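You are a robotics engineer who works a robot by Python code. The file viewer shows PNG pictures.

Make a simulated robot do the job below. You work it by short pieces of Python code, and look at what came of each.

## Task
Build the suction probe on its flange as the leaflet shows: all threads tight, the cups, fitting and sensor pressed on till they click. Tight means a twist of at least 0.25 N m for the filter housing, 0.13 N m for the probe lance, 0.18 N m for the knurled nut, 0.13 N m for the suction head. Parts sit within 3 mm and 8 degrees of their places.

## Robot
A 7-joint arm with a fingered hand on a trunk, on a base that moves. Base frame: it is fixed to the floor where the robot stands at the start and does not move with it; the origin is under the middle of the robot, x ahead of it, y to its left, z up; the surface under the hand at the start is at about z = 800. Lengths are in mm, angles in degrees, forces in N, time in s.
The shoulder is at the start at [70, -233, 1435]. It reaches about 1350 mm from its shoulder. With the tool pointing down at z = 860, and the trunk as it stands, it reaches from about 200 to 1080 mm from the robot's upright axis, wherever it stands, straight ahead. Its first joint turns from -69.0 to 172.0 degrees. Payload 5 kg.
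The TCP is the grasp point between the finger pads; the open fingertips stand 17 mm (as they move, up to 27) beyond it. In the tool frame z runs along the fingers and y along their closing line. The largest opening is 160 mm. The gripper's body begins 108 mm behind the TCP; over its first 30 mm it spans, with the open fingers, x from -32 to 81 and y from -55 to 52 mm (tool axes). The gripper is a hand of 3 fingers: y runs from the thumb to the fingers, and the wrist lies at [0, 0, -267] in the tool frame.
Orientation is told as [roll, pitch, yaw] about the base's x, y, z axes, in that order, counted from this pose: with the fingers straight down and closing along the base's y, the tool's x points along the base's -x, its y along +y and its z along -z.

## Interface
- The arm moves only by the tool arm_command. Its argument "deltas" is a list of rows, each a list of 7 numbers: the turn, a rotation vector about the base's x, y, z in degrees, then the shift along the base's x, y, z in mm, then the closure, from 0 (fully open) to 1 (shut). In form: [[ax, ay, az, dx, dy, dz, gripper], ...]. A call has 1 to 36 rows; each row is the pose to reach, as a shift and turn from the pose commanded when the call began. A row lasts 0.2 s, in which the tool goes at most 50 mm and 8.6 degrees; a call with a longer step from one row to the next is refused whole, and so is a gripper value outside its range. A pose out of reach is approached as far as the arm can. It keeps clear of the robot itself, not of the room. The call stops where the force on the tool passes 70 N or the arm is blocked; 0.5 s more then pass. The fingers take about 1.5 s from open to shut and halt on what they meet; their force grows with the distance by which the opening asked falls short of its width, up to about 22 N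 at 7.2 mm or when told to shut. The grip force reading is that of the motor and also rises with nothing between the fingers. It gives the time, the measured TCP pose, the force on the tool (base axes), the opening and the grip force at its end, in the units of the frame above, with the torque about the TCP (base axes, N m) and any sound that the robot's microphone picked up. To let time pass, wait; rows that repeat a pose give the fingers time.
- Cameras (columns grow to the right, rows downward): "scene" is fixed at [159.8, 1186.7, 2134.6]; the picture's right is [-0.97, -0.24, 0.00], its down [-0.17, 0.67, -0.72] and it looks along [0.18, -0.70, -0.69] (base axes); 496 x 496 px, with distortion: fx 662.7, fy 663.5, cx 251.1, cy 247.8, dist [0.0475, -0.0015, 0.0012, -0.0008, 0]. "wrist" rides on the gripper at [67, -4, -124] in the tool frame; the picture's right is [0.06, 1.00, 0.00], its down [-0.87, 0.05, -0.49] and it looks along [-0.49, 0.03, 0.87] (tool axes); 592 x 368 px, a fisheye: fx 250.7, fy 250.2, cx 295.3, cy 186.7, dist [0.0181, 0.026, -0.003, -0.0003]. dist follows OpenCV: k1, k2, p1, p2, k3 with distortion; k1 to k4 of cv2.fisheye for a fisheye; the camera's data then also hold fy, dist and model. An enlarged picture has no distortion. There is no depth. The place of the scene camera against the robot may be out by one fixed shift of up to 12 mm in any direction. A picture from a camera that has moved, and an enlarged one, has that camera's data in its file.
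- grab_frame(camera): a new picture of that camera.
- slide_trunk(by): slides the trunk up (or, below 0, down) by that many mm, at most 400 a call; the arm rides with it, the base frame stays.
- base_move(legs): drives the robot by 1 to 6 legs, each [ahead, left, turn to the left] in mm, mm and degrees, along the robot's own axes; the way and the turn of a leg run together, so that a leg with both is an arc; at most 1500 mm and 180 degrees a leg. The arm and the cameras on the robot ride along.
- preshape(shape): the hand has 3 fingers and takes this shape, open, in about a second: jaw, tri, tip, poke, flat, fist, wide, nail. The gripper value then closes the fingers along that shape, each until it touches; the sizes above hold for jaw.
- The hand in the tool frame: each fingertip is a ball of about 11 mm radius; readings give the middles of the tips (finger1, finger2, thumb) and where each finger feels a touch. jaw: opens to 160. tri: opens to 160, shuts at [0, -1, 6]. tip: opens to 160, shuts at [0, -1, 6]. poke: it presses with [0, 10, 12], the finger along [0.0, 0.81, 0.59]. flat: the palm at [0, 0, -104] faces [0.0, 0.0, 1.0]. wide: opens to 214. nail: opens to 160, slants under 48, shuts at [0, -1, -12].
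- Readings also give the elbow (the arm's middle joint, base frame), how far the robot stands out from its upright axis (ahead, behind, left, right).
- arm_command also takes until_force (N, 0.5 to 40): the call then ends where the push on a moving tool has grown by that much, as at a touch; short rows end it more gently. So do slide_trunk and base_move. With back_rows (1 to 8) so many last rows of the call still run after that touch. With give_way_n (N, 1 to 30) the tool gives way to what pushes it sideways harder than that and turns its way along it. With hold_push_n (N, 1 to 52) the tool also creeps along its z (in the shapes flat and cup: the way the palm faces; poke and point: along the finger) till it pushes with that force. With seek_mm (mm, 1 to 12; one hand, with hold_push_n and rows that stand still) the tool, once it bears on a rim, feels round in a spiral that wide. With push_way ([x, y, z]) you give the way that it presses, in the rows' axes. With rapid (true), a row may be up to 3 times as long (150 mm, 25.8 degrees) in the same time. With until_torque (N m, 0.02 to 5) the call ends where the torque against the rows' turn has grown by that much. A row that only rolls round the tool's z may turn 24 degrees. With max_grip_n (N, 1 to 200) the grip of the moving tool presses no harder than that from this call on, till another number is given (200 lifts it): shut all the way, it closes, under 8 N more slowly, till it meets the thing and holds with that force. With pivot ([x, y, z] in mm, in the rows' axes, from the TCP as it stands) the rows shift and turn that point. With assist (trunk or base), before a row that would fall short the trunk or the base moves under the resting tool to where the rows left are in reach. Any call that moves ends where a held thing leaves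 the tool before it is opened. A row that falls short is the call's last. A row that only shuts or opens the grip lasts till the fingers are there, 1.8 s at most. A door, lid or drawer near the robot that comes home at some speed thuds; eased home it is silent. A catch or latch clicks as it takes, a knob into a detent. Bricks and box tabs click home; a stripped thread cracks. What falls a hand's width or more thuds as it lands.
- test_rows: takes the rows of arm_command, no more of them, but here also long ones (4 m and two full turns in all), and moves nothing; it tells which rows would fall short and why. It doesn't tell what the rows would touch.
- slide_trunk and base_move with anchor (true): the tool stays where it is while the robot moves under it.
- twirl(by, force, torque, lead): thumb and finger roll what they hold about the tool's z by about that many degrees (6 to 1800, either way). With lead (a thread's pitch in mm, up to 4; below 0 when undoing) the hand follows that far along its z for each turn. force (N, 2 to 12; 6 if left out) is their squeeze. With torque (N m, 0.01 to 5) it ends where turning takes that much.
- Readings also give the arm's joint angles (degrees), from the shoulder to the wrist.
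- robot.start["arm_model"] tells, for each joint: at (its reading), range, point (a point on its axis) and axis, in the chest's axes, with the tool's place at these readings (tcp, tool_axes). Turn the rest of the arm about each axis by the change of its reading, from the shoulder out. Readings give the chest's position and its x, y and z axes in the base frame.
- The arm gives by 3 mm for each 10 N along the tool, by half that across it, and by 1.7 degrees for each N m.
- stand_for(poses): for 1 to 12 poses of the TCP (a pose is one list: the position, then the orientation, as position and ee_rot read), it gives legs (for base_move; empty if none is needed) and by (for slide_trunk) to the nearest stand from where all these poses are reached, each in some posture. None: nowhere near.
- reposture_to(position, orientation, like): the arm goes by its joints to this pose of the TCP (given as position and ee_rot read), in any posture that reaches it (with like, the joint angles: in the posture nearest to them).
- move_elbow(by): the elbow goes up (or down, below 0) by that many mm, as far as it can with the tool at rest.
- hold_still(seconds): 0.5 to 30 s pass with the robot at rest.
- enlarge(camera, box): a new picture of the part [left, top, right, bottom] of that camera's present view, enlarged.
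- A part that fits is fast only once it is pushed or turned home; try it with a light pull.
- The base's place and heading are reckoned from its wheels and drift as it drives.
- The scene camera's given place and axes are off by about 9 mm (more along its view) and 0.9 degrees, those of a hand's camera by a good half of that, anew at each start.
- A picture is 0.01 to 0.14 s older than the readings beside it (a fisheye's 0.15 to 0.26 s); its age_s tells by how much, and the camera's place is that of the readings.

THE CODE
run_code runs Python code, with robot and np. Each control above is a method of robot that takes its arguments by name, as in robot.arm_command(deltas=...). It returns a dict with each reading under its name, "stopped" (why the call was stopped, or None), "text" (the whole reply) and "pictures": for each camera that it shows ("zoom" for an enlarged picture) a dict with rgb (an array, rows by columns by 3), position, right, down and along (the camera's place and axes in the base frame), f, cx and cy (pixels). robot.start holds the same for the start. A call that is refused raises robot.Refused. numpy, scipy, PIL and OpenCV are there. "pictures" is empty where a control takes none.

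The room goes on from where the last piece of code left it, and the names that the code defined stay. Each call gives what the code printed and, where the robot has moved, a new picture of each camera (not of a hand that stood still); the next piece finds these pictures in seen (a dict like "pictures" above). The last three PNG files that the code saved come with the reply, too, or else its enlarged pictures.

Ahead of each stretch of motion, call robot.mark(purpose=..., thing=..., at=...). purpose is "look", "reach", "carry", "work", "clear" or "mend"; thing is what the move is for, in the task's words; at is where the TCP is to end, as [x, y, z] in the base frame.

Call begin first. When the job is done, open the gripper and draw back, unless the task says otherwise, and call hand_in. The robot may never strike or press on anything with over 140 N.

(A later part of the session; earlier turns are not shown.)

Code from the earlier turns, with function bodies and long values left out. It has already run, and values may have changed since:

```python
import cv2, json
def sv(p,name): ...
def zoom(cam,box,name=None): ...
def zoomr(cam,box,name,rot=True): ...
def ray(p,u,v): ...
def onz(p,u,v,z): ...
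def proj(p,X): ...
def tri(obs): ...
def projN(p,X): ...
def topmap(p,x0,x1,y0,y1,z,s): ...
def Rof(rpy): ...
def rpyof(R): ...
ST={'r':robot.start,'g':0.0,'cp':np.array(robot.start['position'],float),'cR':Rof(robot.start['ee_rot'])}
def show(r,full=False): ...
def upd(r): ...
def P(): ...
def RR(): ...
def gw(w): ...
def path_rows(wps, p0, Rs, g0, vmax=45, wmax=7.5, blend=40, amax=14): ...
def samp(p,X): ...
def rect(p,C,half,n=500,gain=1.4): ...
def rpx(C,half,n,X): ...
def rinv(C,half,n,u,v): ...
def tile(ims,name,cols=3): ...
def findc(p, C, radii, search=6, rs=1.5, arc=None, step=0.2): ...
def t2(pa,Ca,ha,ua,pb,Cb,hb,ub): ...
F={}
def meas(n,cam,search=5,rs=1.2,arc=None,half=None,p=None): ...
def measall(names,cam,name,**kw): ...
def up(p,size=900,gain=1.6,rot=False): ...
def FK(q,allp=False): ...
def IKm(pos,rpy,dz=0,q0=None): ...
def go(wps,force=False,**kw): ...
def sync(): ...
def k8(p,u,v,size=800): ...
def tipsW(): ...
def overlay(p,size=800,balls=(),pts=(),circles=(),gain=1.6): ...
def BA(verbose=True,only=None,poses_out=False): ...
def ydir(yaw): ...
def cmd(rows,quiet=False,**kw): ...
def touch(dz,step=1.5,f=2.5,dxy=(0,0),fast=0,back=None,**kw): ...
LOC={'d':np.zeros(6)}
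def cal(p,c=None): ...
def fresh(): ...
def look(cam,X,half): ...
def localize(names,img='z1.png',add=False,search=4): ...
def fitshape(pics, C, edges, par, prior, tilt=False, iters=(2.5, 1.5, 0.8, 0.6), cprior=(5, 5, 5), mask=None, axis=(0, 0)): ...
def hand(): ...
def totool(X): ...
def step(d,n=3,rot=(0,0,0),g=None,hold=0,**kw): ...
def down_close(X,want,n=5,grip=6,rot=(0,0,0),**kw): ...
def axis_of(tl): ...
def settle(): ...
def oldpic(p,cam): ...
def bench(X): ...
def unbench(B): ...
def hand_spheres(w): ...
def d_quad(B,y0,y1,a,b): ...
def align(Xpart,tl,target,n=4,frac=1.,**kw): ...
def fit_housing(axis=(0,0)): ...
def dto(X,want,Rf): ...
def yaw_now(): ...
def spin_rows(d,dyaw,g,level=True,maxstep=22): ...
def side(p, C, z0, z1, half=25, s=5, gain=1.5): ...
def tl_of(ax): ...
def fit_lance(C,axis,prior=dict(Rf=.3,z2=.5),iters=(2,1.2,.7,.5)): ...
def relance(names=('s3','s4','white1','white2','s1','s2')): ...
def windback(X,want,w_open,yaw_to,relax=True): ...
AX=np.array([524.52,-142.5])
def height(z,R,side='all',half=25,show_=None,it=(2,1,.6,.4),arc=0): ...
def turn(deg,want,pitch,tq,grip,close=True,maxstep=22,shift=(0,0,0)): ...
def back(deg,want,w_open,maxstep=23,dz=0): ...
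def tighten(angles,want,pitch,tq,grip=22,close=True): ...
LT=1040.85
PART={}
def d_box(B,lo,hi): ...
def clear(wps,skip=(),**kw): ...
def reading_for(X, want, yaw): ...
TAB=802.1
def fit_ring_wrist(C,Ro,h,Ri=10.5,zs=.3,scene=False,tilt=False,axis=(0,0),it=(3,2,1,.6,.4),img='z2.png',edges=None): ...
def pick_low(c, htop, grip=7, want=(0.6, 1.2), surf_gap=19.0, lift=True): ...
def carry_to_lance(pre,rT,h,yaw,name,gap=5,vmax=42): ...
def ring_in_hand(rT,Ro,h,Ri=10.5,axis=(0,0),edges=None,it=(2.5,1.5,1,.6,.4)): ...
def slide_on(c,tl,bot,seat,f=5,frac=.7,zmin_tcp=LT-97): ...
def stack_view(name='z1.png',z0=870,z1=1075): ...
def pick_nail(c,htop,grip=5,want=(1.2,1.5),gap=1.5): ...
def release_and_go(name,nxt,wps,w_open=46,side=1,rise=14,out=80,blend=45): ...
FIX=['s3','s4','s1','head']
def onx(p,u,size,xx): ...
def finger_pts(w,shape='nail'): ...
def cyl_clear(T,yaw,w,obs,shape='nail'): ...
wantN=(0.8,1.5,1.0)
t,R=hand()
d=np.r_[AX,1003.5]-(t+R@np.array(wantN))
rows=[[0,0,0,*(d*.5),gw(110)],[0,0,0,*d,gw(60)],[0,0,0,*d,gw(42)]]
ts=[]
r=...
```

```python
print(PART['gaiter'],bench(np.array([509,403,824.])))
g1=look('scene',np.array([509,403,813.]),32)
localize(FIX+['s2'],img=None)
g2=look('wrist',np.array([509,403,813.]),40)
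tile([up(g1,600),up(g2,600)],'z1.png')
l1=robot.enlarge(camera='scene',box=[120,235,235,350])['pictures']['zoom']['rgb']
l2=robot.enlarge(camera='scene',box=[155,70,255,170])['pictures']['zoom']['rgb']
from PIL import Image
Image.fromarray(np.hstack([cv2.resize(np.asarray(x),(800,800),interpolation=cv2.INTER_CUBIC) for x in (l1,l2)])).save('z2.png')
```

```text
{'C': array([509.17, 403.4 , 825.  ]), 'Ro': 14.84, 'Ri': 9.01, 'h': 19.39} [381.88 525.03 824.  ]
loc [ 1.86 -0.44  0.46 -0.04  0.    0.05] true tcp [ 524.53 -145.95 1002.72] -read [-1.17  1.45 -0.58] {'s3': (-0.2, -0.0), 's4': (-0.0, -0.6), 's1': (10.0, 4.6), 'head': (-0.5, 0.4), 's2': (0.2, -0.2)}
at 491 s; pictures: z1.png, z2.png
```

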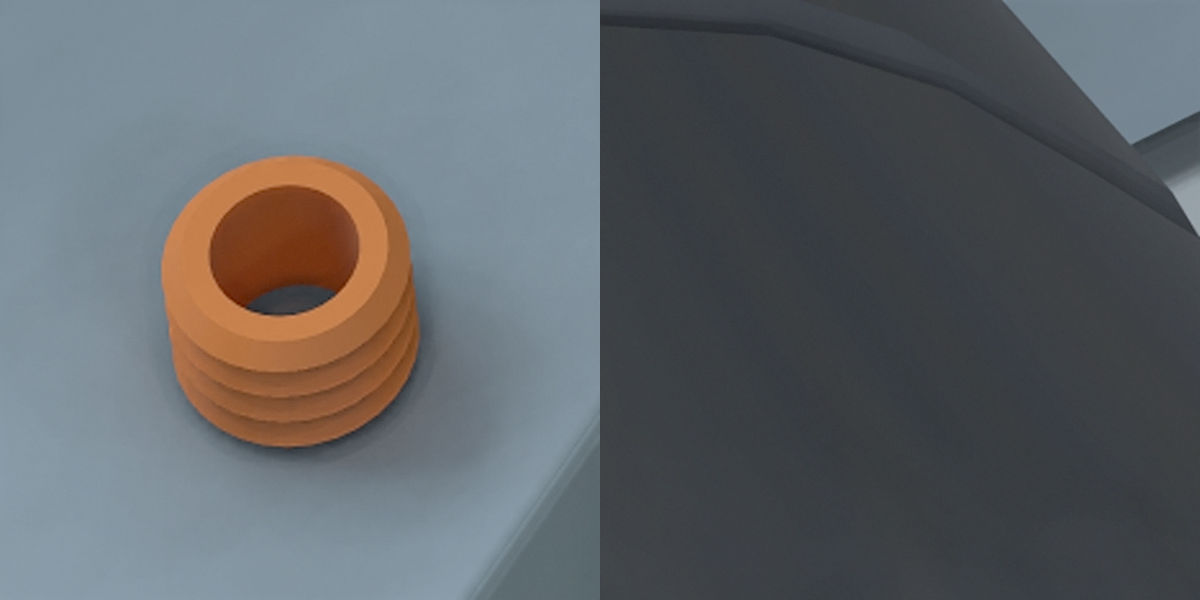

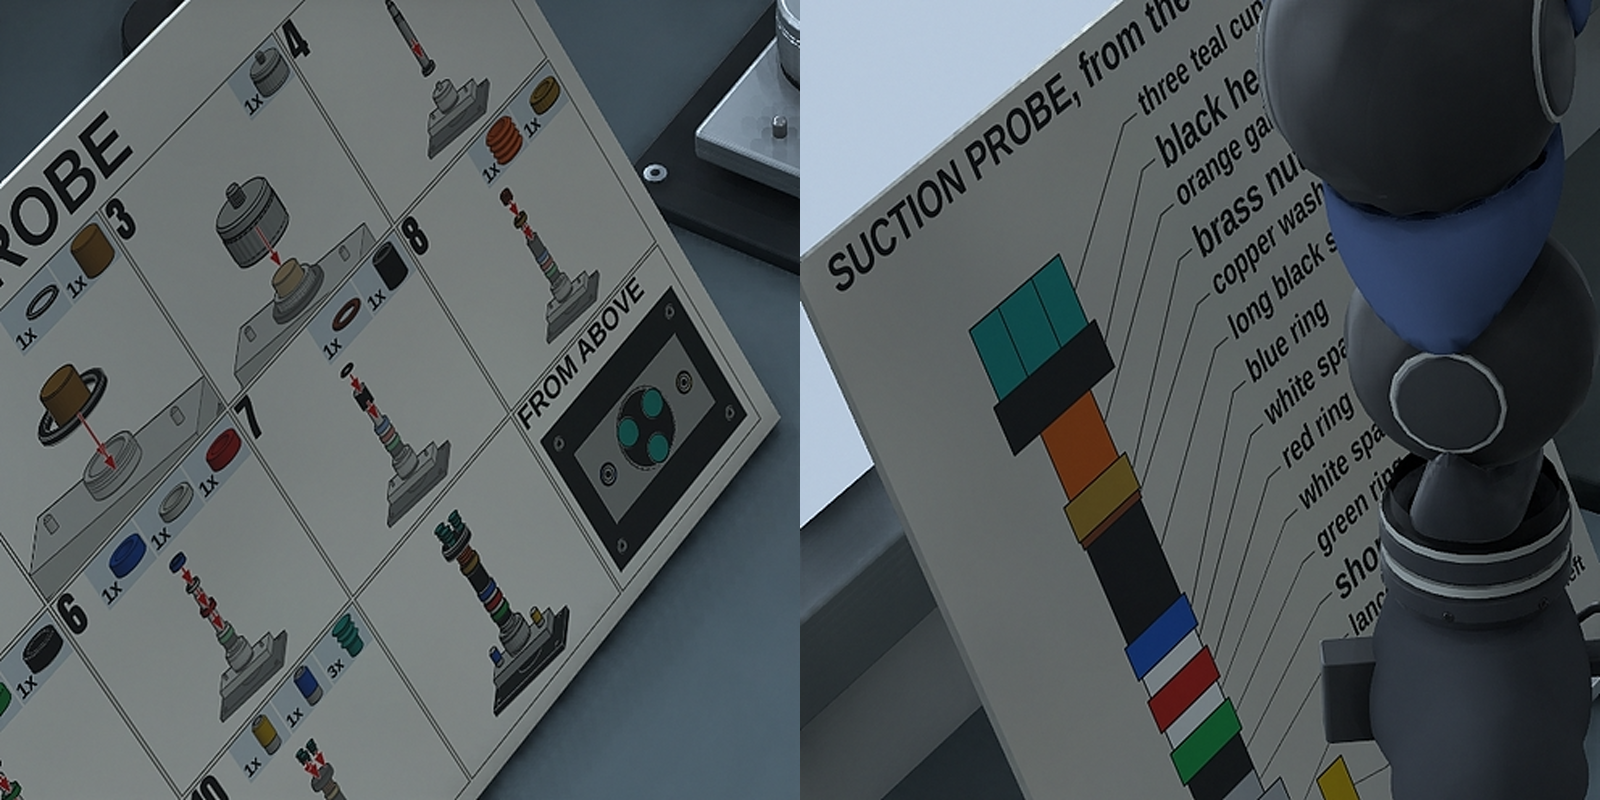

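```python
GE=[(lambda d:d['Ri'],lambda d:0,'all'),(lambda d:d['Rt'],lambda d:0,'near',70),(lambda d:d['Ro'],lambda d:-d['p']/2,'near',85),(lambda d:d['Ro'],lambda d:-1.5*d['p'],'near',65),(lambda d:d['Ro'],lambda d:-2.5*d['p'],'near',65),(lambda d:d['Ro'],lambda d:-3.5*d['p'],'near',70)]
cg,_,dg,vs=fitshape([g1],np.array([509.2,403.4,825.5]),GE,dict(Ro=14.9,Ri=9,Rt=12.3,p=5.7),dict(Ro=.3,Ri=.3,Rt=.4,p=.5),cprior=(3,3,.3),iters=(1.5,1,.6,.4))
tile(vs,'z1.png');print(cg,dg,TAB+4*dg['p'])
T=reading_for(cg,(1.,1.5,28),70)
wps=[(np.array([470,20,1040.]),[0,0,55],gw(50)),(np.array([470,250,950.]),[0,0,70],None),(T+[-5,-15,35],[0,0,70],None),(T,[0,0,70],None)]
p=P();wp=[(p+[0,0,30],[0,0,yaw_now()],gw(50)),(p+[0,0,68],None,None)]+wps
clear(wp,blend=50);go(wp,test=True)
```

```text
fit C [509.05 403.71 825.5 ] tilt [-0.  0.] {'Ro': 14.89, 'Ri': 9.0, 'Rt': 12.42, 'p': 5.49} med 0.03 n 270
[509.05 403.71 825.5 ] {'Ro': 14.89, 'Ri': 9.0, 'Rt': 12.42, 'p': 5.49} 824.0600000000001
clearance {'L1': 55, 'L1s': 123, 'L2': 229, 'wall': 311, 'plate': 515, 'flange': 147, 'tray': 217, 'lance': -1, 'head': 290}
19 every row is in reach
fingertips at the last pose, as now bent (base frame): [[487.0, 395.0, 848.0], [495.0, 424.0, 847.0], [534.0, 394.0, 850.0]]
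at 491 s; pictures: scene, wrist, z1.png
```

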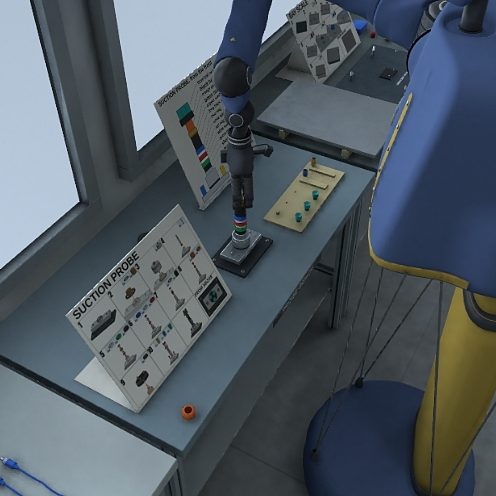

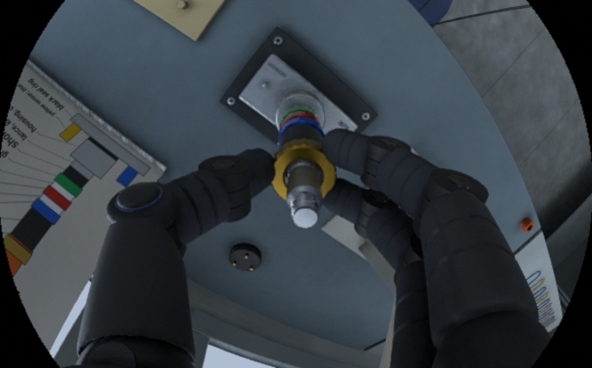

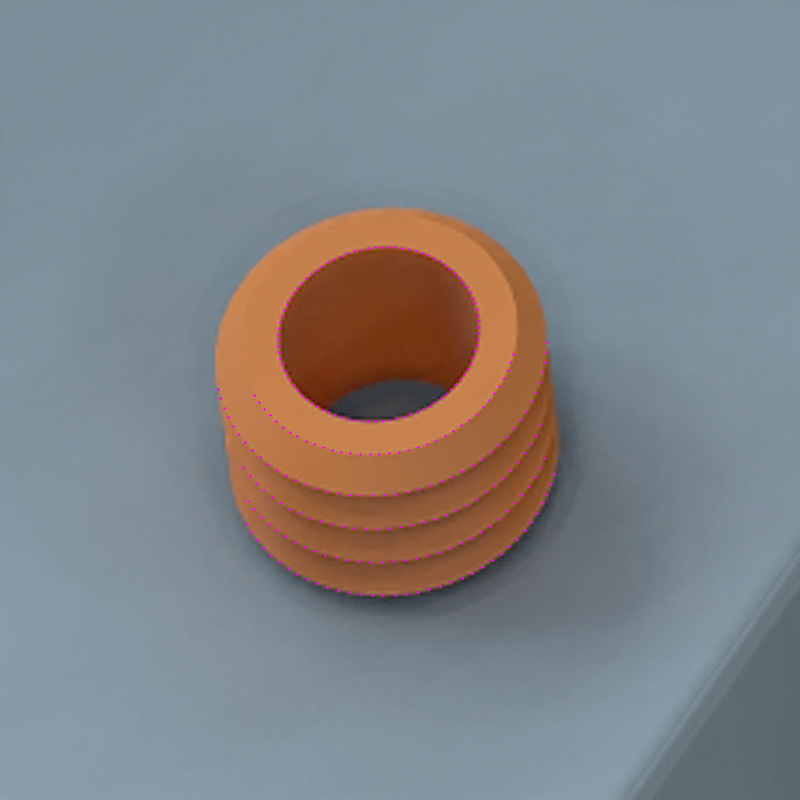

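```python
o=g1['position'];cg=o+(cg-o)*(824.1-o[2])/(cg[2]-o[2]);print(cg)
robot.mark(purpose='clear',thing='knurled nut',at=[float(x) for x in P()+[0,0,68]])
r=cmd([[0,0,0,0,0,0,gw(48)]],quiet=True);print(r['ft_torque'],r['grip_width'])
T=reading_for(cg,(1.,1.5,28),70)
wps=[(np.array([470,20,1055.]),[0,0,55],None),(np.array([470,250,950.]),[0,0,70],None),(T+[-5,-15,35],[0,0,70],None),(T,[0,0,70],None)]
p=P();wp=[(p+[0,0,75],[0,0,yaw_now()],None)]+wps
robot.mark(purpose='reach',thing='orange gaiter',at=[float(x) for x in T])
assert clear(wp,blend=35)>3
r=go(wp,blend=35,hold=2,quiet=True);print(r['position'],r['ee_rot'],r['joint angles'],r['stopped']);fresh()
LOC['d']=np.zeros(6)
GP=dict(Ro=14.9,Ri=9,Rt=12.42,p=5.5);GS=dict(Ro=.03,Ri=.03,Rt=.05,p=.03)
GEW=[(lambda d:d['Ri'],lambda d:0,'all'),(lambda d:d['Rt'],lambda d:0,'near',70),(lambda d:d['Ro'],lambda d:-d['p']/2,'near',85),(lambda d:d['Ro'],lambda d:-d['p']/2,'far',60,'wrist'),(lambda d:d['Ro'],lambda d:-3.5*d['p'],'near',50)]
a=look('wrist',cg-[0,0,10],35)
c,tl,_,vs=fitshape([a],cg,GEW,GP,GS,cprior=(5,5,3),iters=(4,3,2,1,.6,.4));tile(vs,'z1.png');print(totool(c))
```

```text
[509.41 402.89 824.1 ]
[-0.02, 0.01, 0.02] 48.9
clearance {'L1': 55, 'L1s': 124, 'L2': 223, 'wall': 312, 'plate': 510, 'flange': 149, 'tray': 213, 'lance': 13, 'head': 292}
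[511.7, 399.4, 849.0] [-0.3, 0.1, 69.9] [82.0, -22.4, -114.7, 79.0, -67.6, -3.5, 32.6] None
fit C [509.76 402.94 824.89] tilt [-0.  0.] {'Ro': 14.9, 'Ri': 9.0, 'Rt': 12.43, 'p': 5.5} med 0.11 n 124
[-2.16  4.6  25.99]
at 498 s; pictures: scene, wrist, z1.png
```

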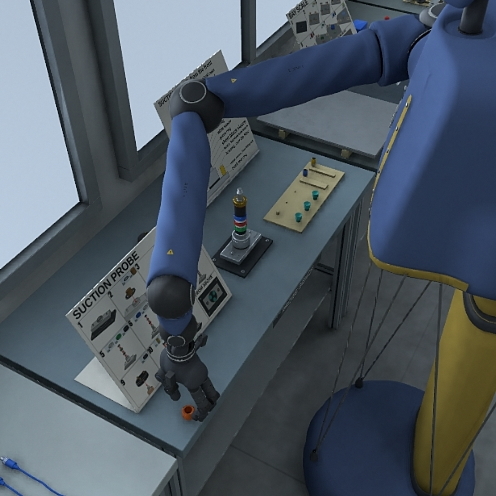

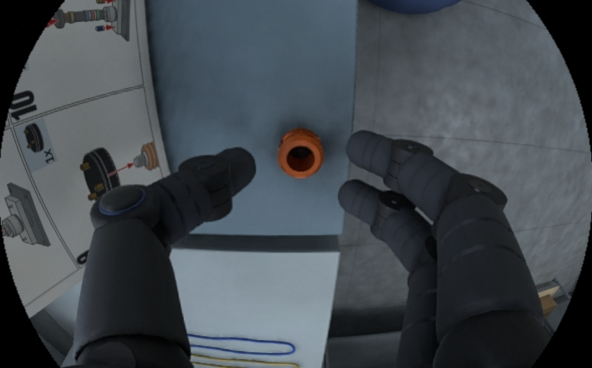

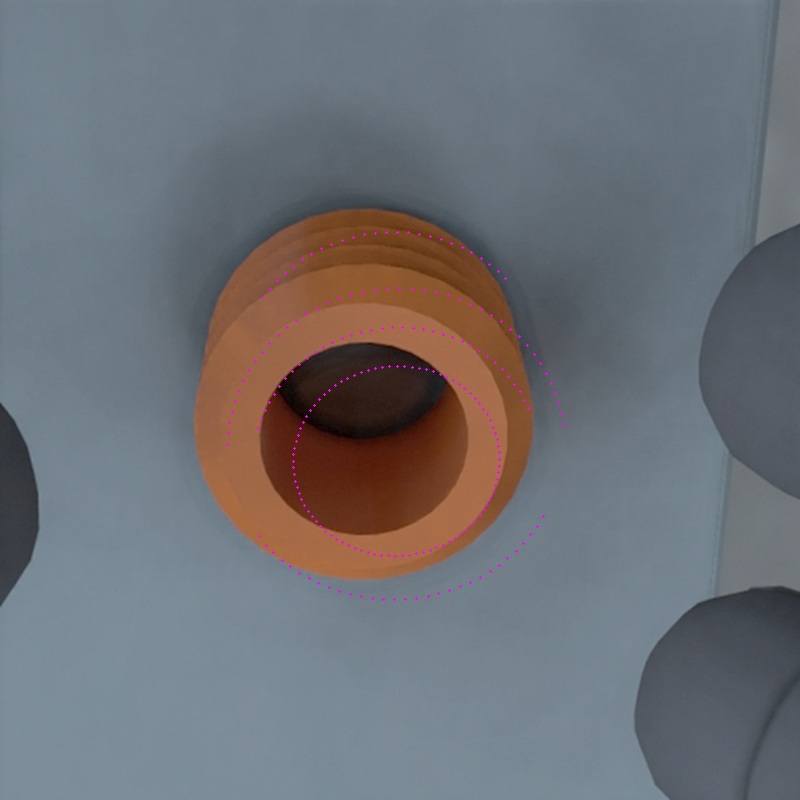

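```python
c0=onz(*k8(a,364,438),824.5)
c,tl,_,vs=fitshape([a],c0,GEW,GP,GS,cprior=(5,5,3),iters=(1.2,1,.6,.4));tile(vs,'z1.png');print(totool(c))
l1=robot.enlarge(camera='wrist',box=[0,90,180,270])['pictures']['zoom']['rgb']
l2=robot.enlarge(camera='wrist',box=[0,0,150,150])['pictures']['zoom']['rgb']
Image.fromarray(np.hstack([np.rot90(cv2.resize(np.asarray(x),(750,750),interpolation=cv2.INTER_CUBIC),-1) for x in (l1,l2)])).save('z2.png')
```

```text
fit C [511.87 399.96 825.24] tilt [-0.  0.] {'Ro': 14.9, 'Ri': 9.0, 'Rt': 12.42, 'p': 5.5} med 0.02 n 222
[-0.09  1.59 25.66]
at 498 s; pictures: z1.png, z2.png
```

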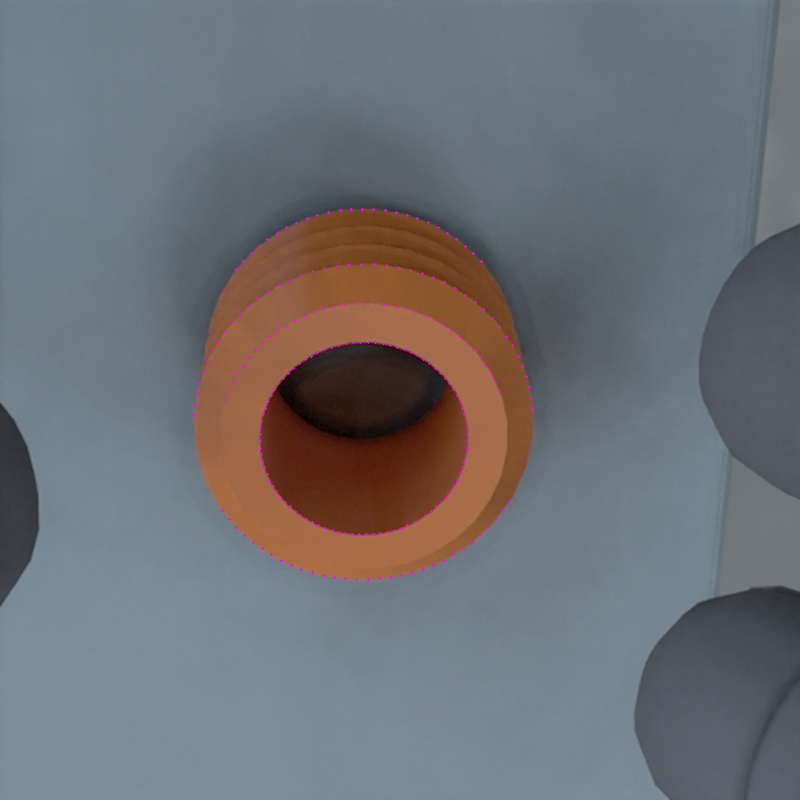

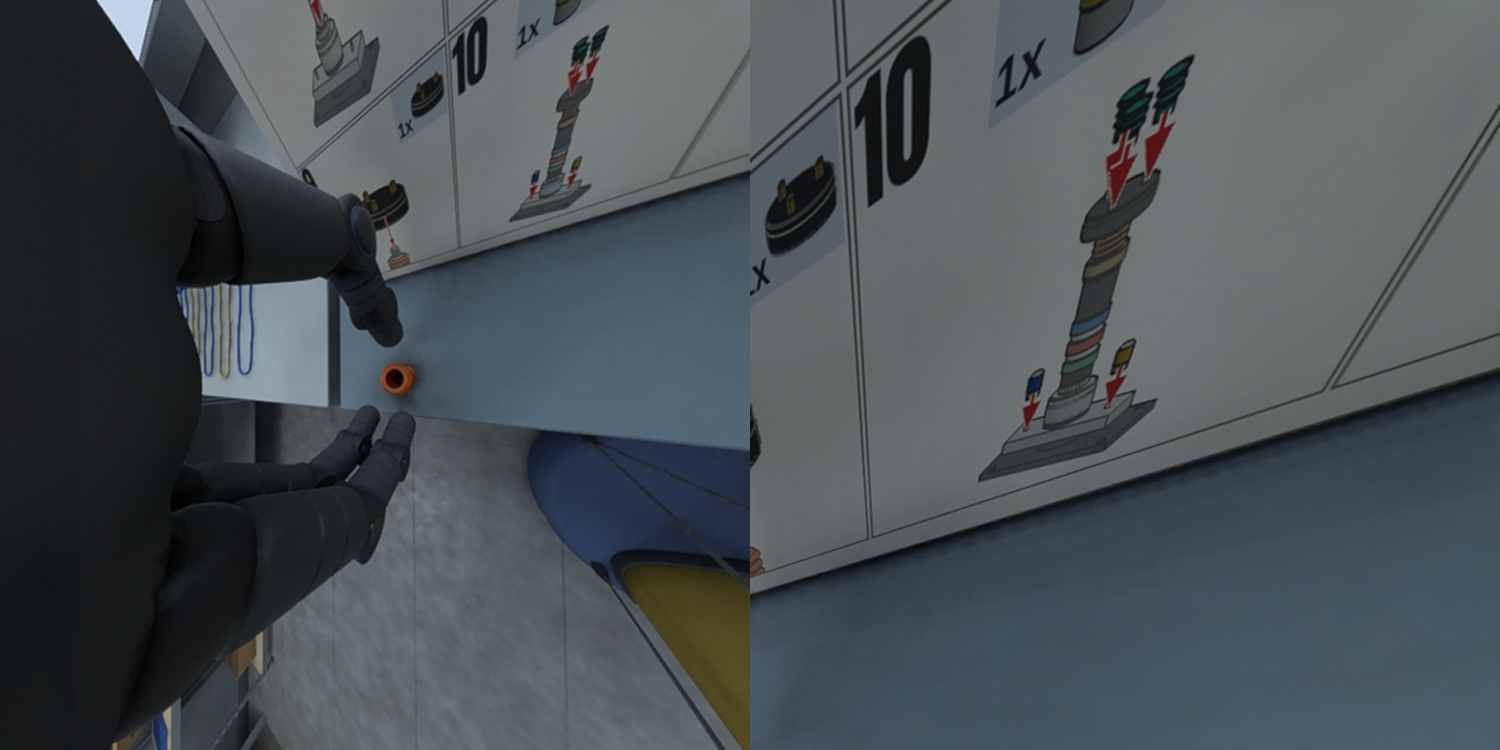

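```python
robot.mark(purpose='reach',thing='orange gaiter',at=[float(x) for x in P()-[0,0,27]])
r=down_close(c,(1.0,1.2,-1.0),n=5,grip=6,quiet=True);print(r['position'],r['grip_width'],r['grasp_force'],r.get('touch'),r['wrist_force'],r['stopped'])
settle();print(ST['r']['grip_width'],ST['r']['grasp_force'],ST['r'].get('touch'))
t,R=hand();a=look('wrist',c-[0,0,10],35)
c,tl,_,vs=fitshape([a],t+R@np.array([1,1,-1.]),GEW[:2]+GEW[3:],GP,GS,cprior=(5,5,3),iters=(2,1.2,1,.6,.4));tile(vs,'z1.png');rT=totool(c);print(rT)
```

```text
d [  0.05   1.06 -26.66]
[512.4, 400.7, 824.4] 21.5 3.9 [[9.9, 11.4, 5.5], [-9.5, 12.8, 6.1], [-1.1, -11.4, 4.3]] [0.2, 0.0, 1.1] None
21.4 3.3 [[9.7, 11.9, 5.6], None, [-1.2, -11.8, 4.4]]
fit C [511.95 399.04 824.9 ] tilt [-0. -0.] {'Ro': 14.9, 'Ri': 9.0, 'Rt': 12.42, 'p': 5.5} med 0.02 n 177
[ 1.42  2.32 -1.4 ]
at 501 s; pictures: scene, wrist, z1.png
```

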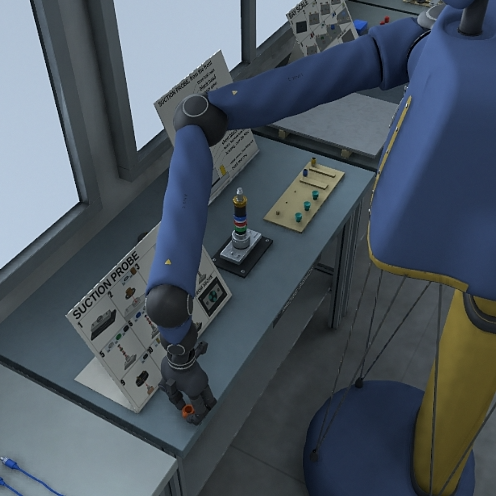

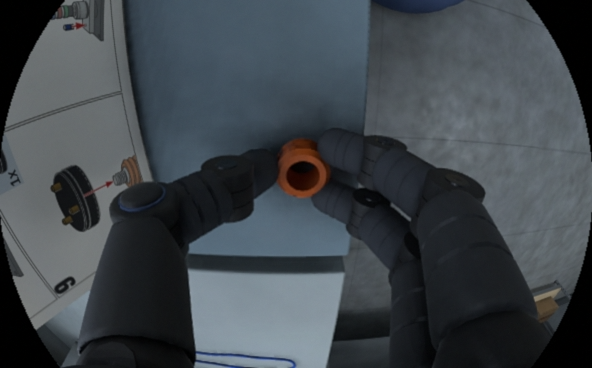

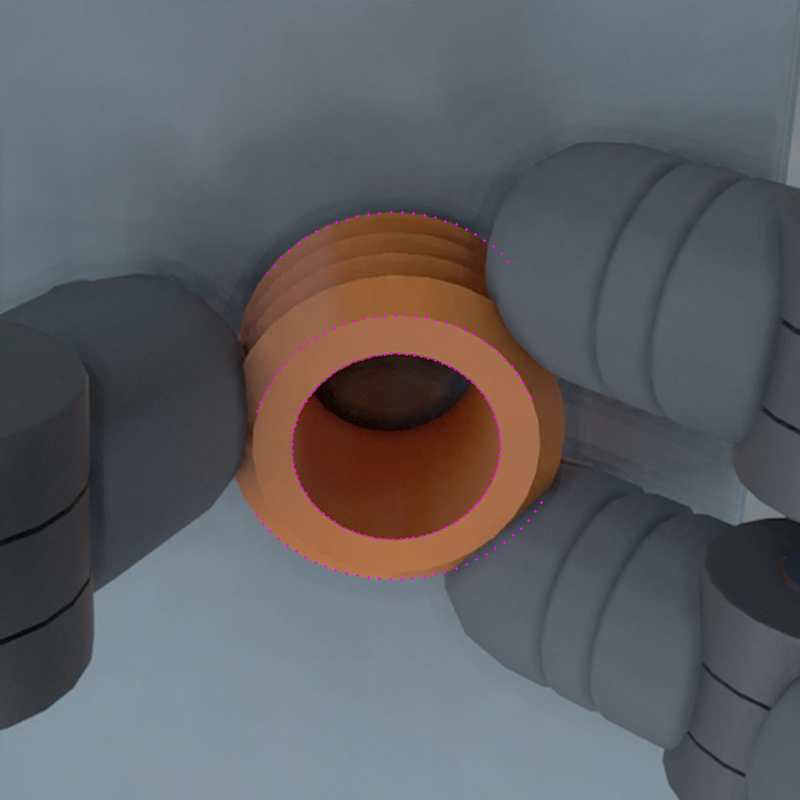

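```python
r=cmd([[0,0,0,0,0,0,1.]]*3,max_grip_n=8,quiet=True);print(r['grip_width'],r['grasp_force'],r.get('touch'))
if all(x is not None for x in r['touch']):
    p=P();pre=[(p+[0,0,60],[0,0,70],None),(np.array([470,250,975.]),[0,0,70],None),(np.array([480,20,1085.]),[0,0,70],None),(np.array([510,-85,1100.]),[0,0,70],None)]
    carry_to_lance(pre,rT,22,70,'orange gaiter',vmax=44)
    def gaiter_in_hand(rT):
        localize(FIX,img=None);t,R=hand();C=t+R@rT
        pics=[look('wrist',C-[0,0,10],35),look('scene',C-[0,0,10],35)]
        E=[GEW[0],GEW[1],GEW[3],(lambda d:d['Ro'],lambda d:-3.5*d['p'],'near',40),(lambda d:d['Ro'],lambda d:-2.5*d['p'],'near',40),(lambda d:d['Ro'],lambda d:-.5*d['p'],'near',40)]
        c,tl,_,vs=fitshape(pics,C,E,GP,GS,cprior=(5,5,3),iters=(1.5,1.2,1,.6,.4),tilt=True);tile([cv2.resize(x,(600,600),interpolation=cv2.INTER_AREA) for x in vs],'z2.png')
        bot=c-axis_of(tl)*22;print('tool',totool(c),'bottom',bot,'off',AX-bot[:2]);return c,tl,bot
    c,tl,bot=gaiter_in_hand(rT)
```

```text
19.7 3.5 [[10.5, 11.7, 5.9], None, [-1.1, -12.1, 4.8]]
at 502 s; pictures: scene, wrist
```

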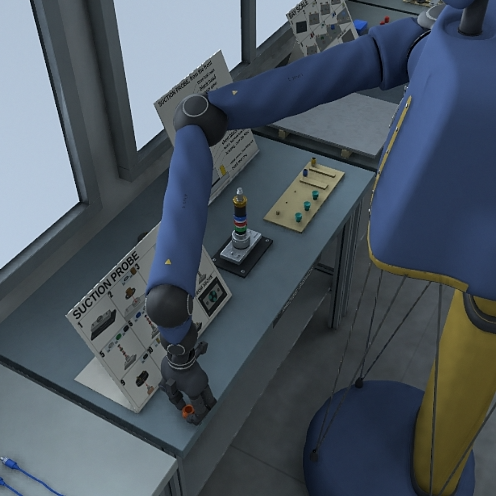

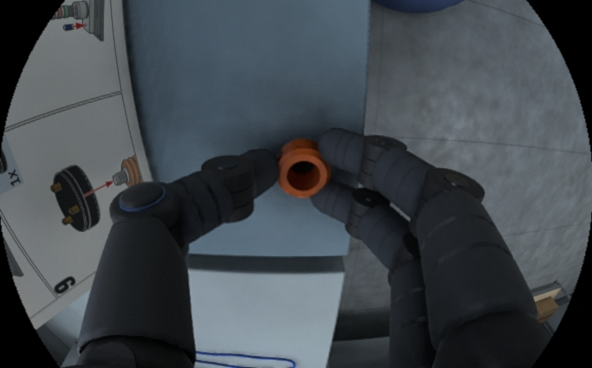

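```python
print(ST['r']['fingertips'])
r=upd(robot.hold_still(seconds=1.0));print(r['grip_width'],r['grasp_force'],r['fingertips'],r.get('touch'));fresh()
t,R=hand();a=look('wrist',c-[0,0,10],35)
c,tl,_,vs=fitshape([a],t+R@np.array([1,1,-1.]),GEW[:2]+GEW[3:],GP,GS,cprior=(5,5,3),iters=(2,1.2,1,.6,.4));tile(vs,'z1.png');rT=totool(c);print(rT)
```

```text
[[15.1, 18.5, 6.1], [-15.5, 17.9, 5.8], [0.3, -21.9, 5.2]]
19.6 3.6 [[15.1, 18.5, 6.1], [-15.5, 17.9, 5.8], [0.3, -21.9, 5.2]] [[10.2, 11.5, 5.6], None, [-0.9, -11.7, 5.0]]
fit C [511.87 399.2  824.35] tilt [ 0. -0.] {'Ro': 14.9, 'Ri': 9.0, 'Rt': 12.43, 'p': 5.5} med 0.02 n 179
[ 1.29  2.44 -0.85]
at 503 s; pictures: scene, wrist, z1.png
```

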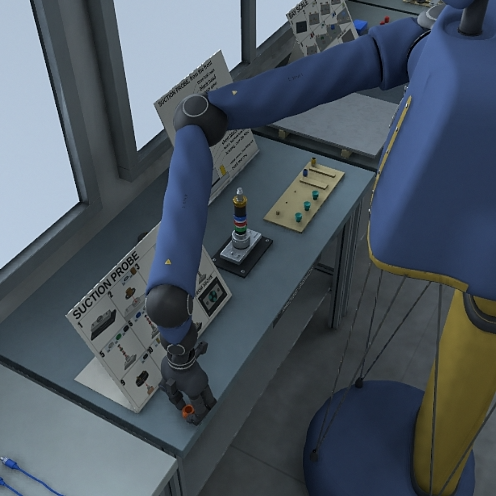

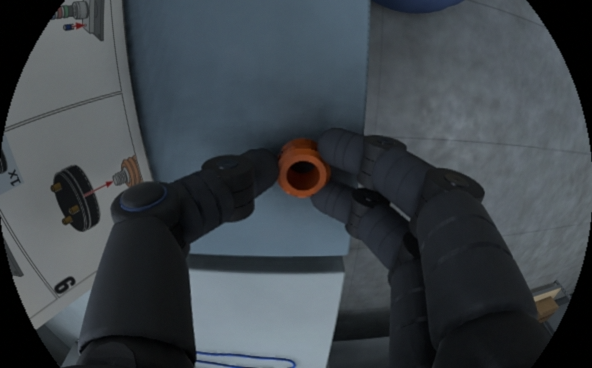

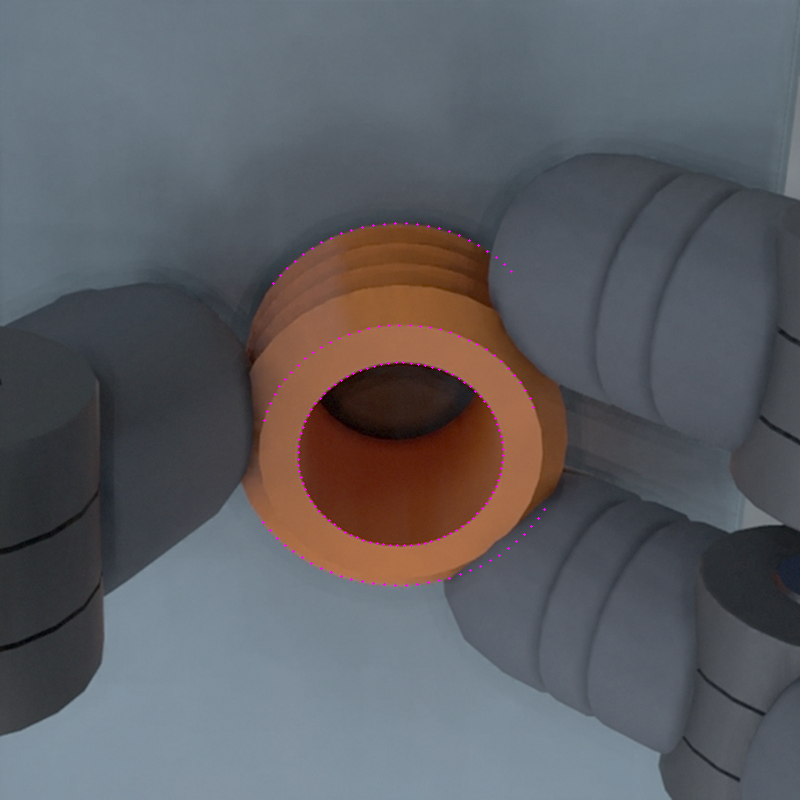

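```python
T=reading_for(np.r_[AX,LT+5+22],rT,70)
robot.mark(purpose='carry',thing='orange gaiter',at=[float(x) for x in T])
r=cmd([[0,0,0,0,0,z,1.] for z in (3,9,18)],quiet=True);print(r['position'],r['grip_width'],r['grasp_force'],r.get('touch'),r['stopped'])
def gaiter_in_hand(rT):
    localize(FIX,img=None);t,R=hand();C=t+R@rT
    pics=[look('wrist',C-[0,0,10],35),look('scene',C-[0,0,10],35)]
    E=[GEW[0],GEW[1],GEW[3],(lambda d:d['Ro'],lambda d:-3.5*d['p'],'near',40),(lambda d:d['Ro'],lambda d:-2.5*d['p'],'near',40),(lambda d:d['Ro'],lambda d:-.5*d['p'],'near',40)]
    c,tl,_,vs=fitshape(pics,C,E,GP,GS,cprior=(5,5,3),iters=(1.5,1.2,1,.6,.4),tilt=True);tile([cv2.resize(x,(600,600),interpolation=cv2.INTER_AREA) for x in vs],'z2.png')
    bot=c-axis_of(tl)*22;print('tool',totool(c),'bottom',bot,'off',AX-bot[:2]);return c,tl,bot
if r['grip_width']>15 and r.get('touch'):
    p=P();pre=[(p+[-3,-10,50],[0,0,70],None),(np.array([470,250,975.]),[0,0,70],None),(np.array([480,20,1085.]),[0,0,70],None),(np.array([510,-85,1100.]),[0,0,70],None)]
    carry_to_lance(pre,rT,22,70,'orange gaiter',vmax=40)
    c,tl,bot=gaiter_in_hand(rT)
```

```text
[513.3, 401.1, 840.7] 19.6 3.4 [[9.8, 12.2, 6.2], None, [-1.2, -12.0, 4.7]] None
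clearance {'L1': 67, 'L1s': 134, 'L2': 243, 'wall': 301, 'plate': 549, 'flange': 199, 'tray': 260, 'lance': 11, 'head': 313}
[527.1, -145.4, 1067.1] 17.9 5.6 [[10.4, 11.6, 6.6], [-11.2, 11.9, 5.6], [-0.9, -11.9, 4.5]] None
loc [ 1.73  0.9   1.46 -0.04  0.06  0.06] true tcp [ 525.66 -143.64 1066.33] -read [-1.34  2.06 -0.77] {'s3': (-0.0, 0.1), 's4': (-0.2, -0.3), 's1': (0.3, -0.3), 'head': (0.0, 0.8)}
fit C [ 523.1  -143.51 1067.78] tilt [-0.17 -0.73] {'Ro': 14.91, 'Ri': 9.02, 'Rt': 12.44, 'p': 5.51} med 0.03 n 379
tool [ 0.72  2.34 -0.05] bottom [ 523.38 -143.58 1045.78] off [1.14 1.08]
at 509 s; pictures: scene, wrist, z2.png
```

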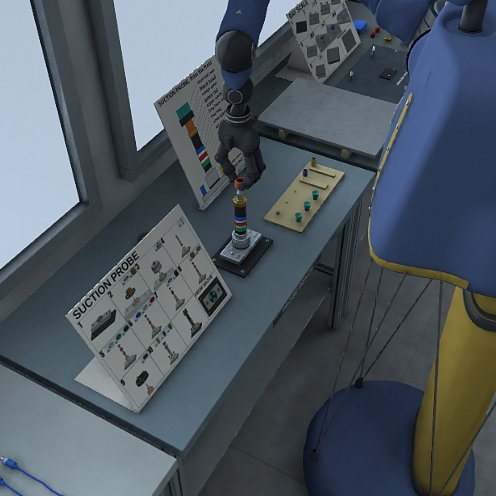

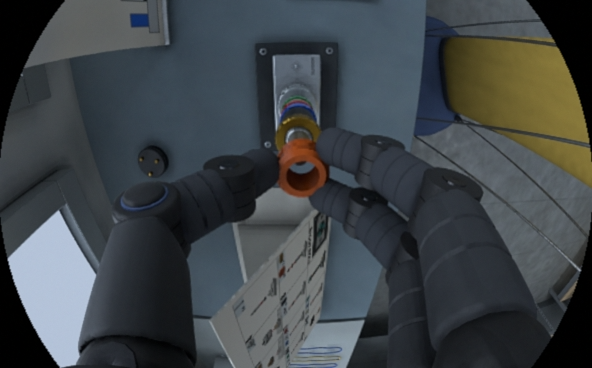

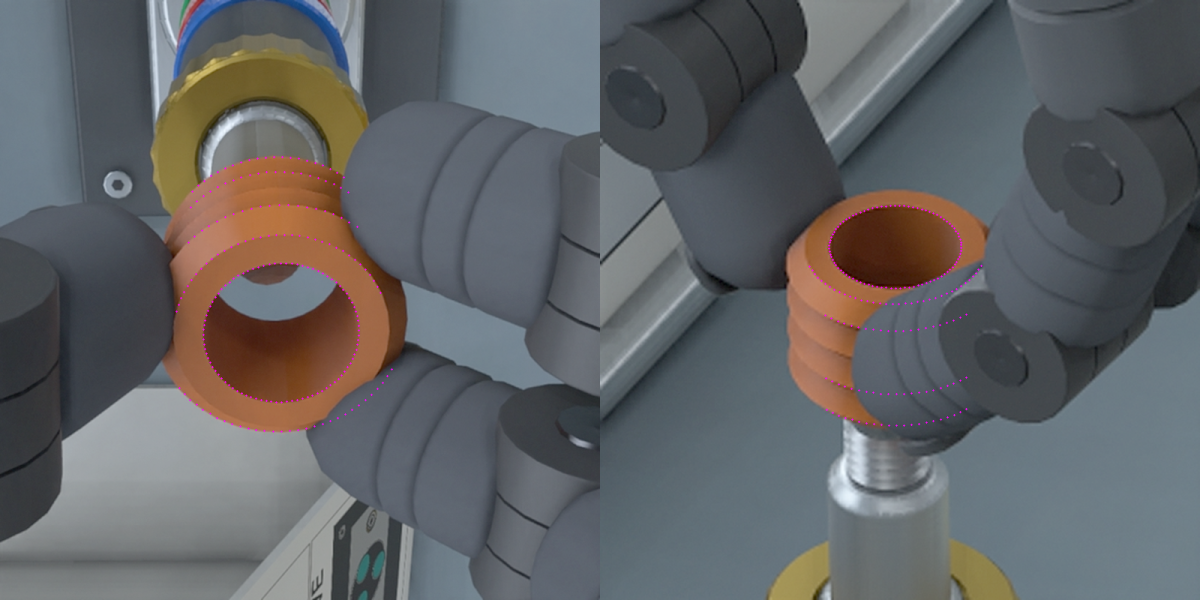

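```python
d=(AX-bot[:2])*.85
zs=[1.5,4,9,13,16,18,20,22,26,31,35,38,40,41.5,43]
r=cmd([[0,0,0,*(d*min(1,(i+1)/2)),-z,1.] for i,z in enumerate(zs)],until_force=3,quiet=True);print(r['position'],r['wrist_force'],r['grip_width'],r['stopped'])
settle();stack_view();c,tl,bot=gaiter_in_hand(np.array([.7,2.3,0]))
```

```text
[528.0, -144.8, 1026.9] [0.5, -0.9, 0.7] 18.4 stopped in row 15: the force on the tool changed by as much as was asked; the commanded pose now lies on the row's line, as far along as the tool got
loc [ 1.94  1.23  0.69 -0.04  0.03  0.05] true tcp [ 527.4  -143.5  1026.56] -read [-1.5   2.    0.06] {'s3': (0.3, 0.1), 's4': (-0.1, -0.4), 's1': (-29.7, 15.8), 'head': (-0.1, 0.2)}
fit C [ 525.17 -142.15 1027.37] tilt [-0.71  0.58] {'Ro': 14.91, 'Ri': 9.0, 'Rt': 12.45, 'p': 5.5} med 0.04 n 368
tool [ 0.77  2.25 -0.78] bottom [ 524.95 -142.42 1005.37] off [-0.43 -0.08]
at 514 s; pictures: scene, wrist, z1.png, z2.png
```

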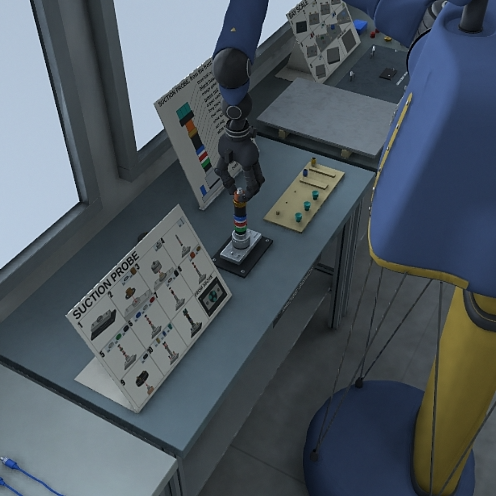

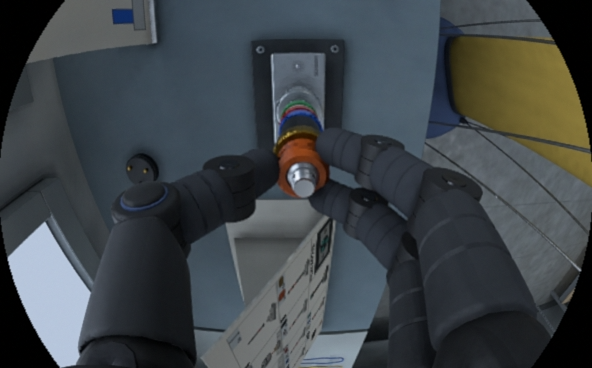

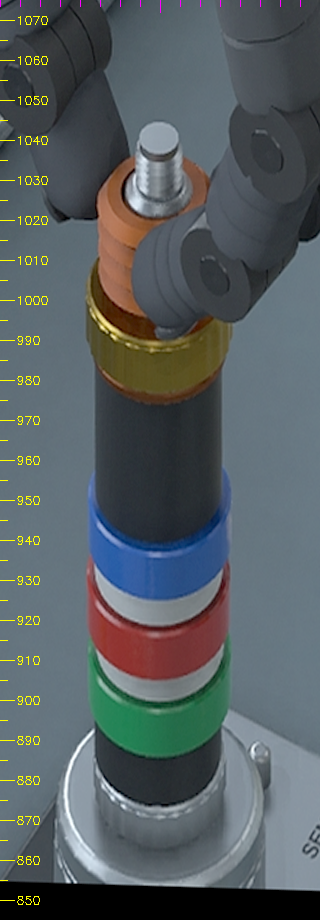

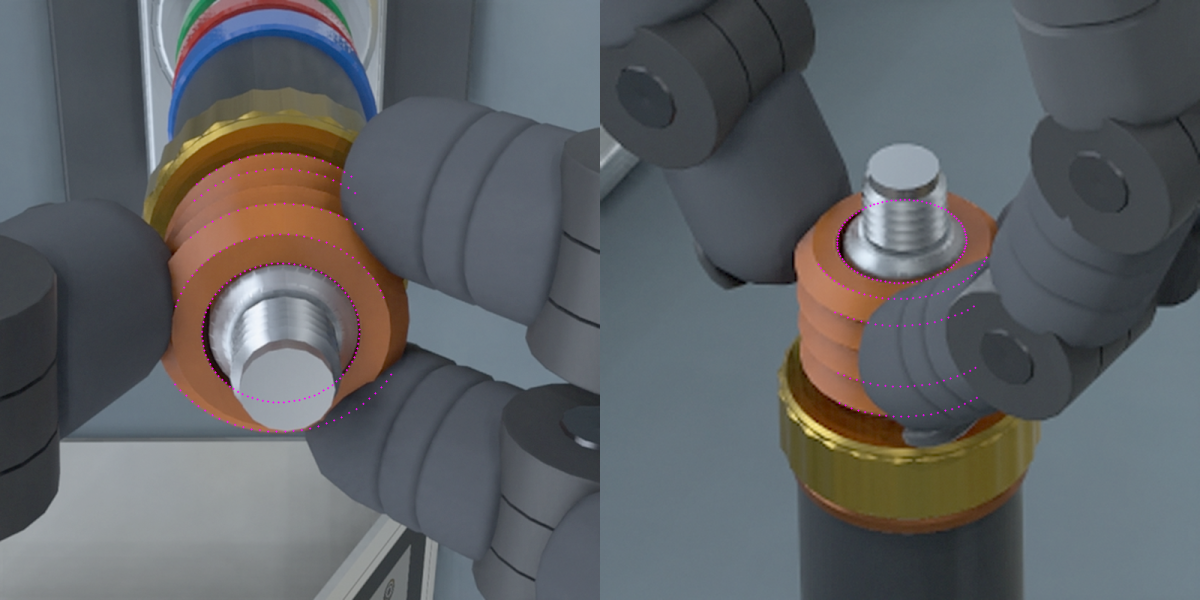

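```python
H=F['head']['C'].copy();print(F['head'])
robot.mark(purpose='clear',thing='orange gaiter',at=[float(x) for x in P()+[0,0,45]])
r=cmd([[0,0,0,0,0,0,gw(42)]],quiet=True)
T=reading_for(H,(1.,2.,36),70)
p=P();wp=[(p+[0,0,52],[0,0,70],gw(50)),(np.array([700,-115,1060.]),[0,0,70],gw(76)),(T+[-8,0,60],[0,0,70],None),(T,[0,0,70],None)]
robot.mark(purpose='reach',thing='black head',at=[float(x) for x in T])
assert clear(wp,blend=35,skip=('head',))>3
r=go(wp,blend=35,hold=2,quiet=True);print(r['position'],r['ee_rot'],r['joint angles'],r['stopped']);fresh()
localize(['s1','s2','s3','s4'],img=None);stack_view('z3.png')
a=look('wrist',H-[0,0,4],45);s=look('scene',H-[0,0,4],45);tile([up(a,700),up(s,700)],'z1.png')
```

```text
{'C': array([ 803.3 , -121.64,  818.62]), 'r': array([27.93])}
clearance {'L1': 47, 'L1s': 132, 'L2': 102, 'wall': 15, 'plate': 534, 'flange': 153, 'tray': 238, 'lance': 9}
[806.9, -126.0, 854.0] [0.1, -0.1, 70.0] [90.1, 22.8, -123.0, 86.1, -57.0, 2.1, -6.0] None
loc [ 4.41  3.34  2.73 -0.03 -0.06 -0.06] true tcp [ 804.04 -120.66  853.32] -read [-2.86  5.34 -0.68] {'s1': (0.2, -0.9), 's2': (-0.2, 0.6)}
at 519 s; pictures: scene, wrist, z3.png, z1.png
```

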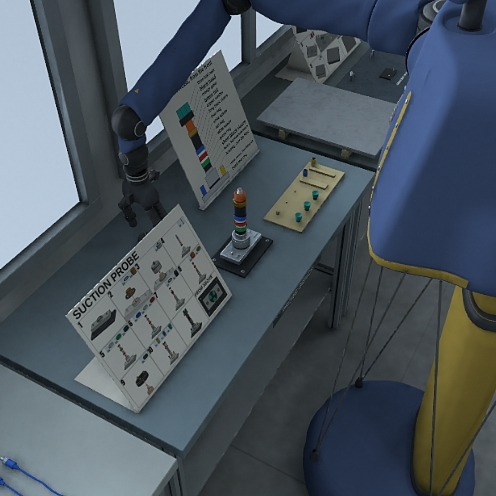

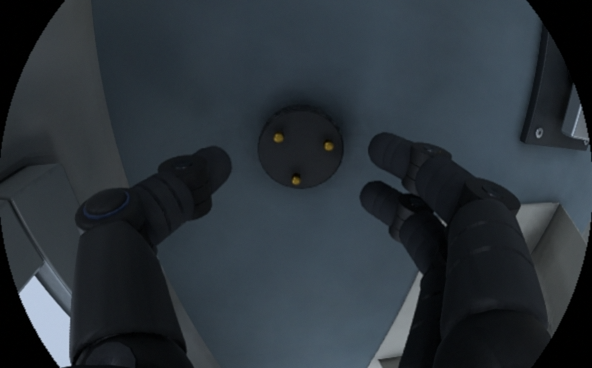

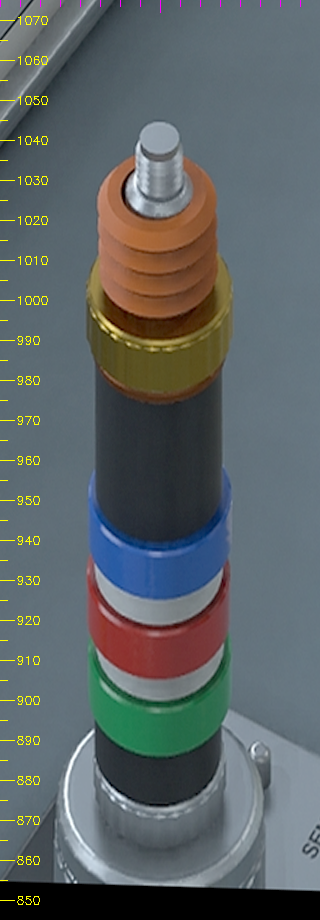

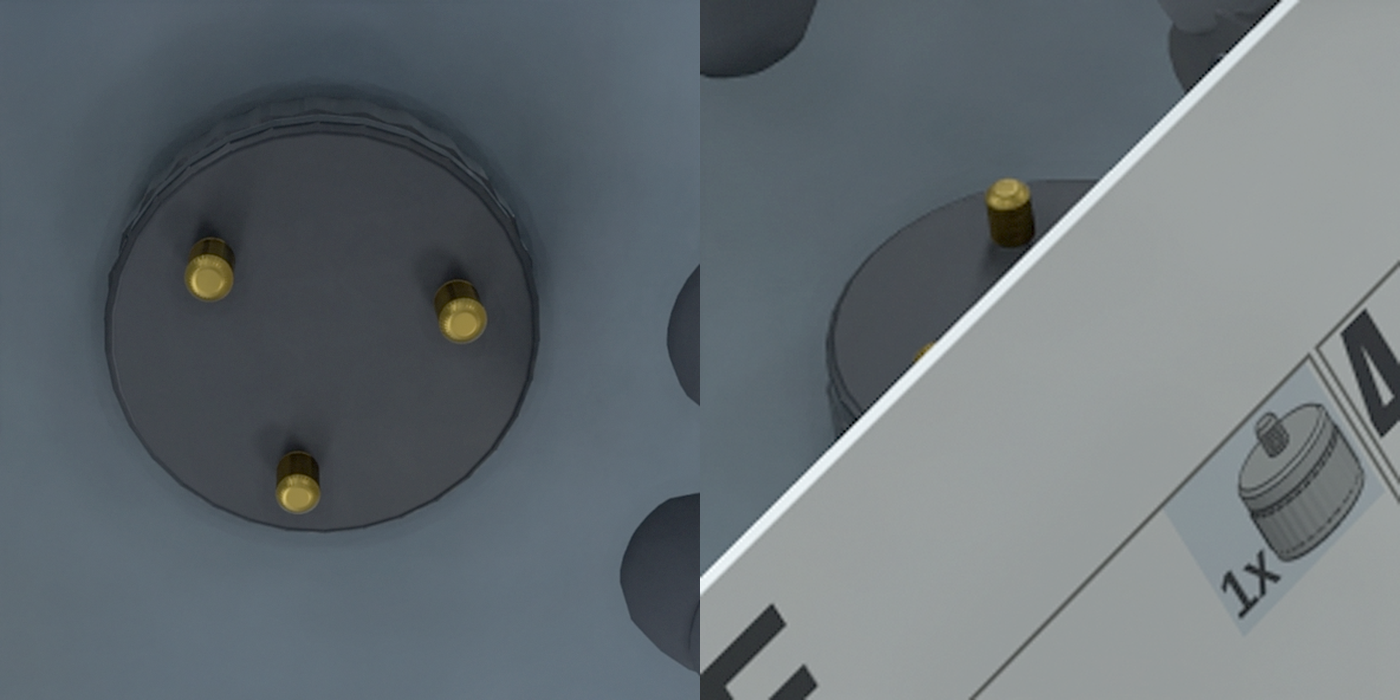

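```python
localize(['s1','s2','head'],img=None)
a=look('wrist',H-[0,0,4],45)
HE=[(lambda d:d['R'],lambda d:0,'all')]
c,tl,dh,vs=fitshape([a],H,HE,dict(R=27.4),dict(R=.5),cprior=(3,3,.2),iters=(1,.6,.4));print(totool(c))
pins=[]
for u in [(209,277),(462,323),(298,497)]:
    X=onz(*k8(a,*u,700),828.6);pins.append(X);print(X,np.hypot(*(X-c)[:2]),np.degrees(np.arctan2(*(X-c)[1::-1])))
X,e=tri([k8(a,462,323,700),k8(s,308,187,700)]);print('pin top by both',X,e)
X,e=tri([k8(a,209,277,700),k8(s,308,187,700)]);print('pin top by both',X,e)
tile(vs,'z1.png')
```

```text
loc [ 3.83  3.25  1.74 -0.03 -0.17 -0.02] true tcp [ 804.66 -121.44  854.13] -read [-2.24  4.56  0.13] {'s1': (0.4, -1.6), 's2': (-0.3, 0.5), 'head': (-0.1, 0.3)}
fit C [ 803.21 -121.57  818.64] tilt [ 0. -0.] {'R': 28.08} med 0.04 n 90
[ 0.33  1.86 36.17]
[ 812.73 -138.37  828.6 ] 19.311579619332374 -60.45183473839772
[ 784.62 -123.92  828.6 ] 18.73567344067715 -172.77331670700084
[ 810.94 -106.23  828.6 ] 17.180939672877273 63.24277790637701
pin top by both [ 794.74 -125.09  841.83] [array([-63.4,  46.7]), array([57.8, -0. ])]
pin top by both [ 812.83 -137.84  826.61] [array([ 1.3, -0.9]), array([-1.2, -0.2])]
at 519 s; pictures: z1.png
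```

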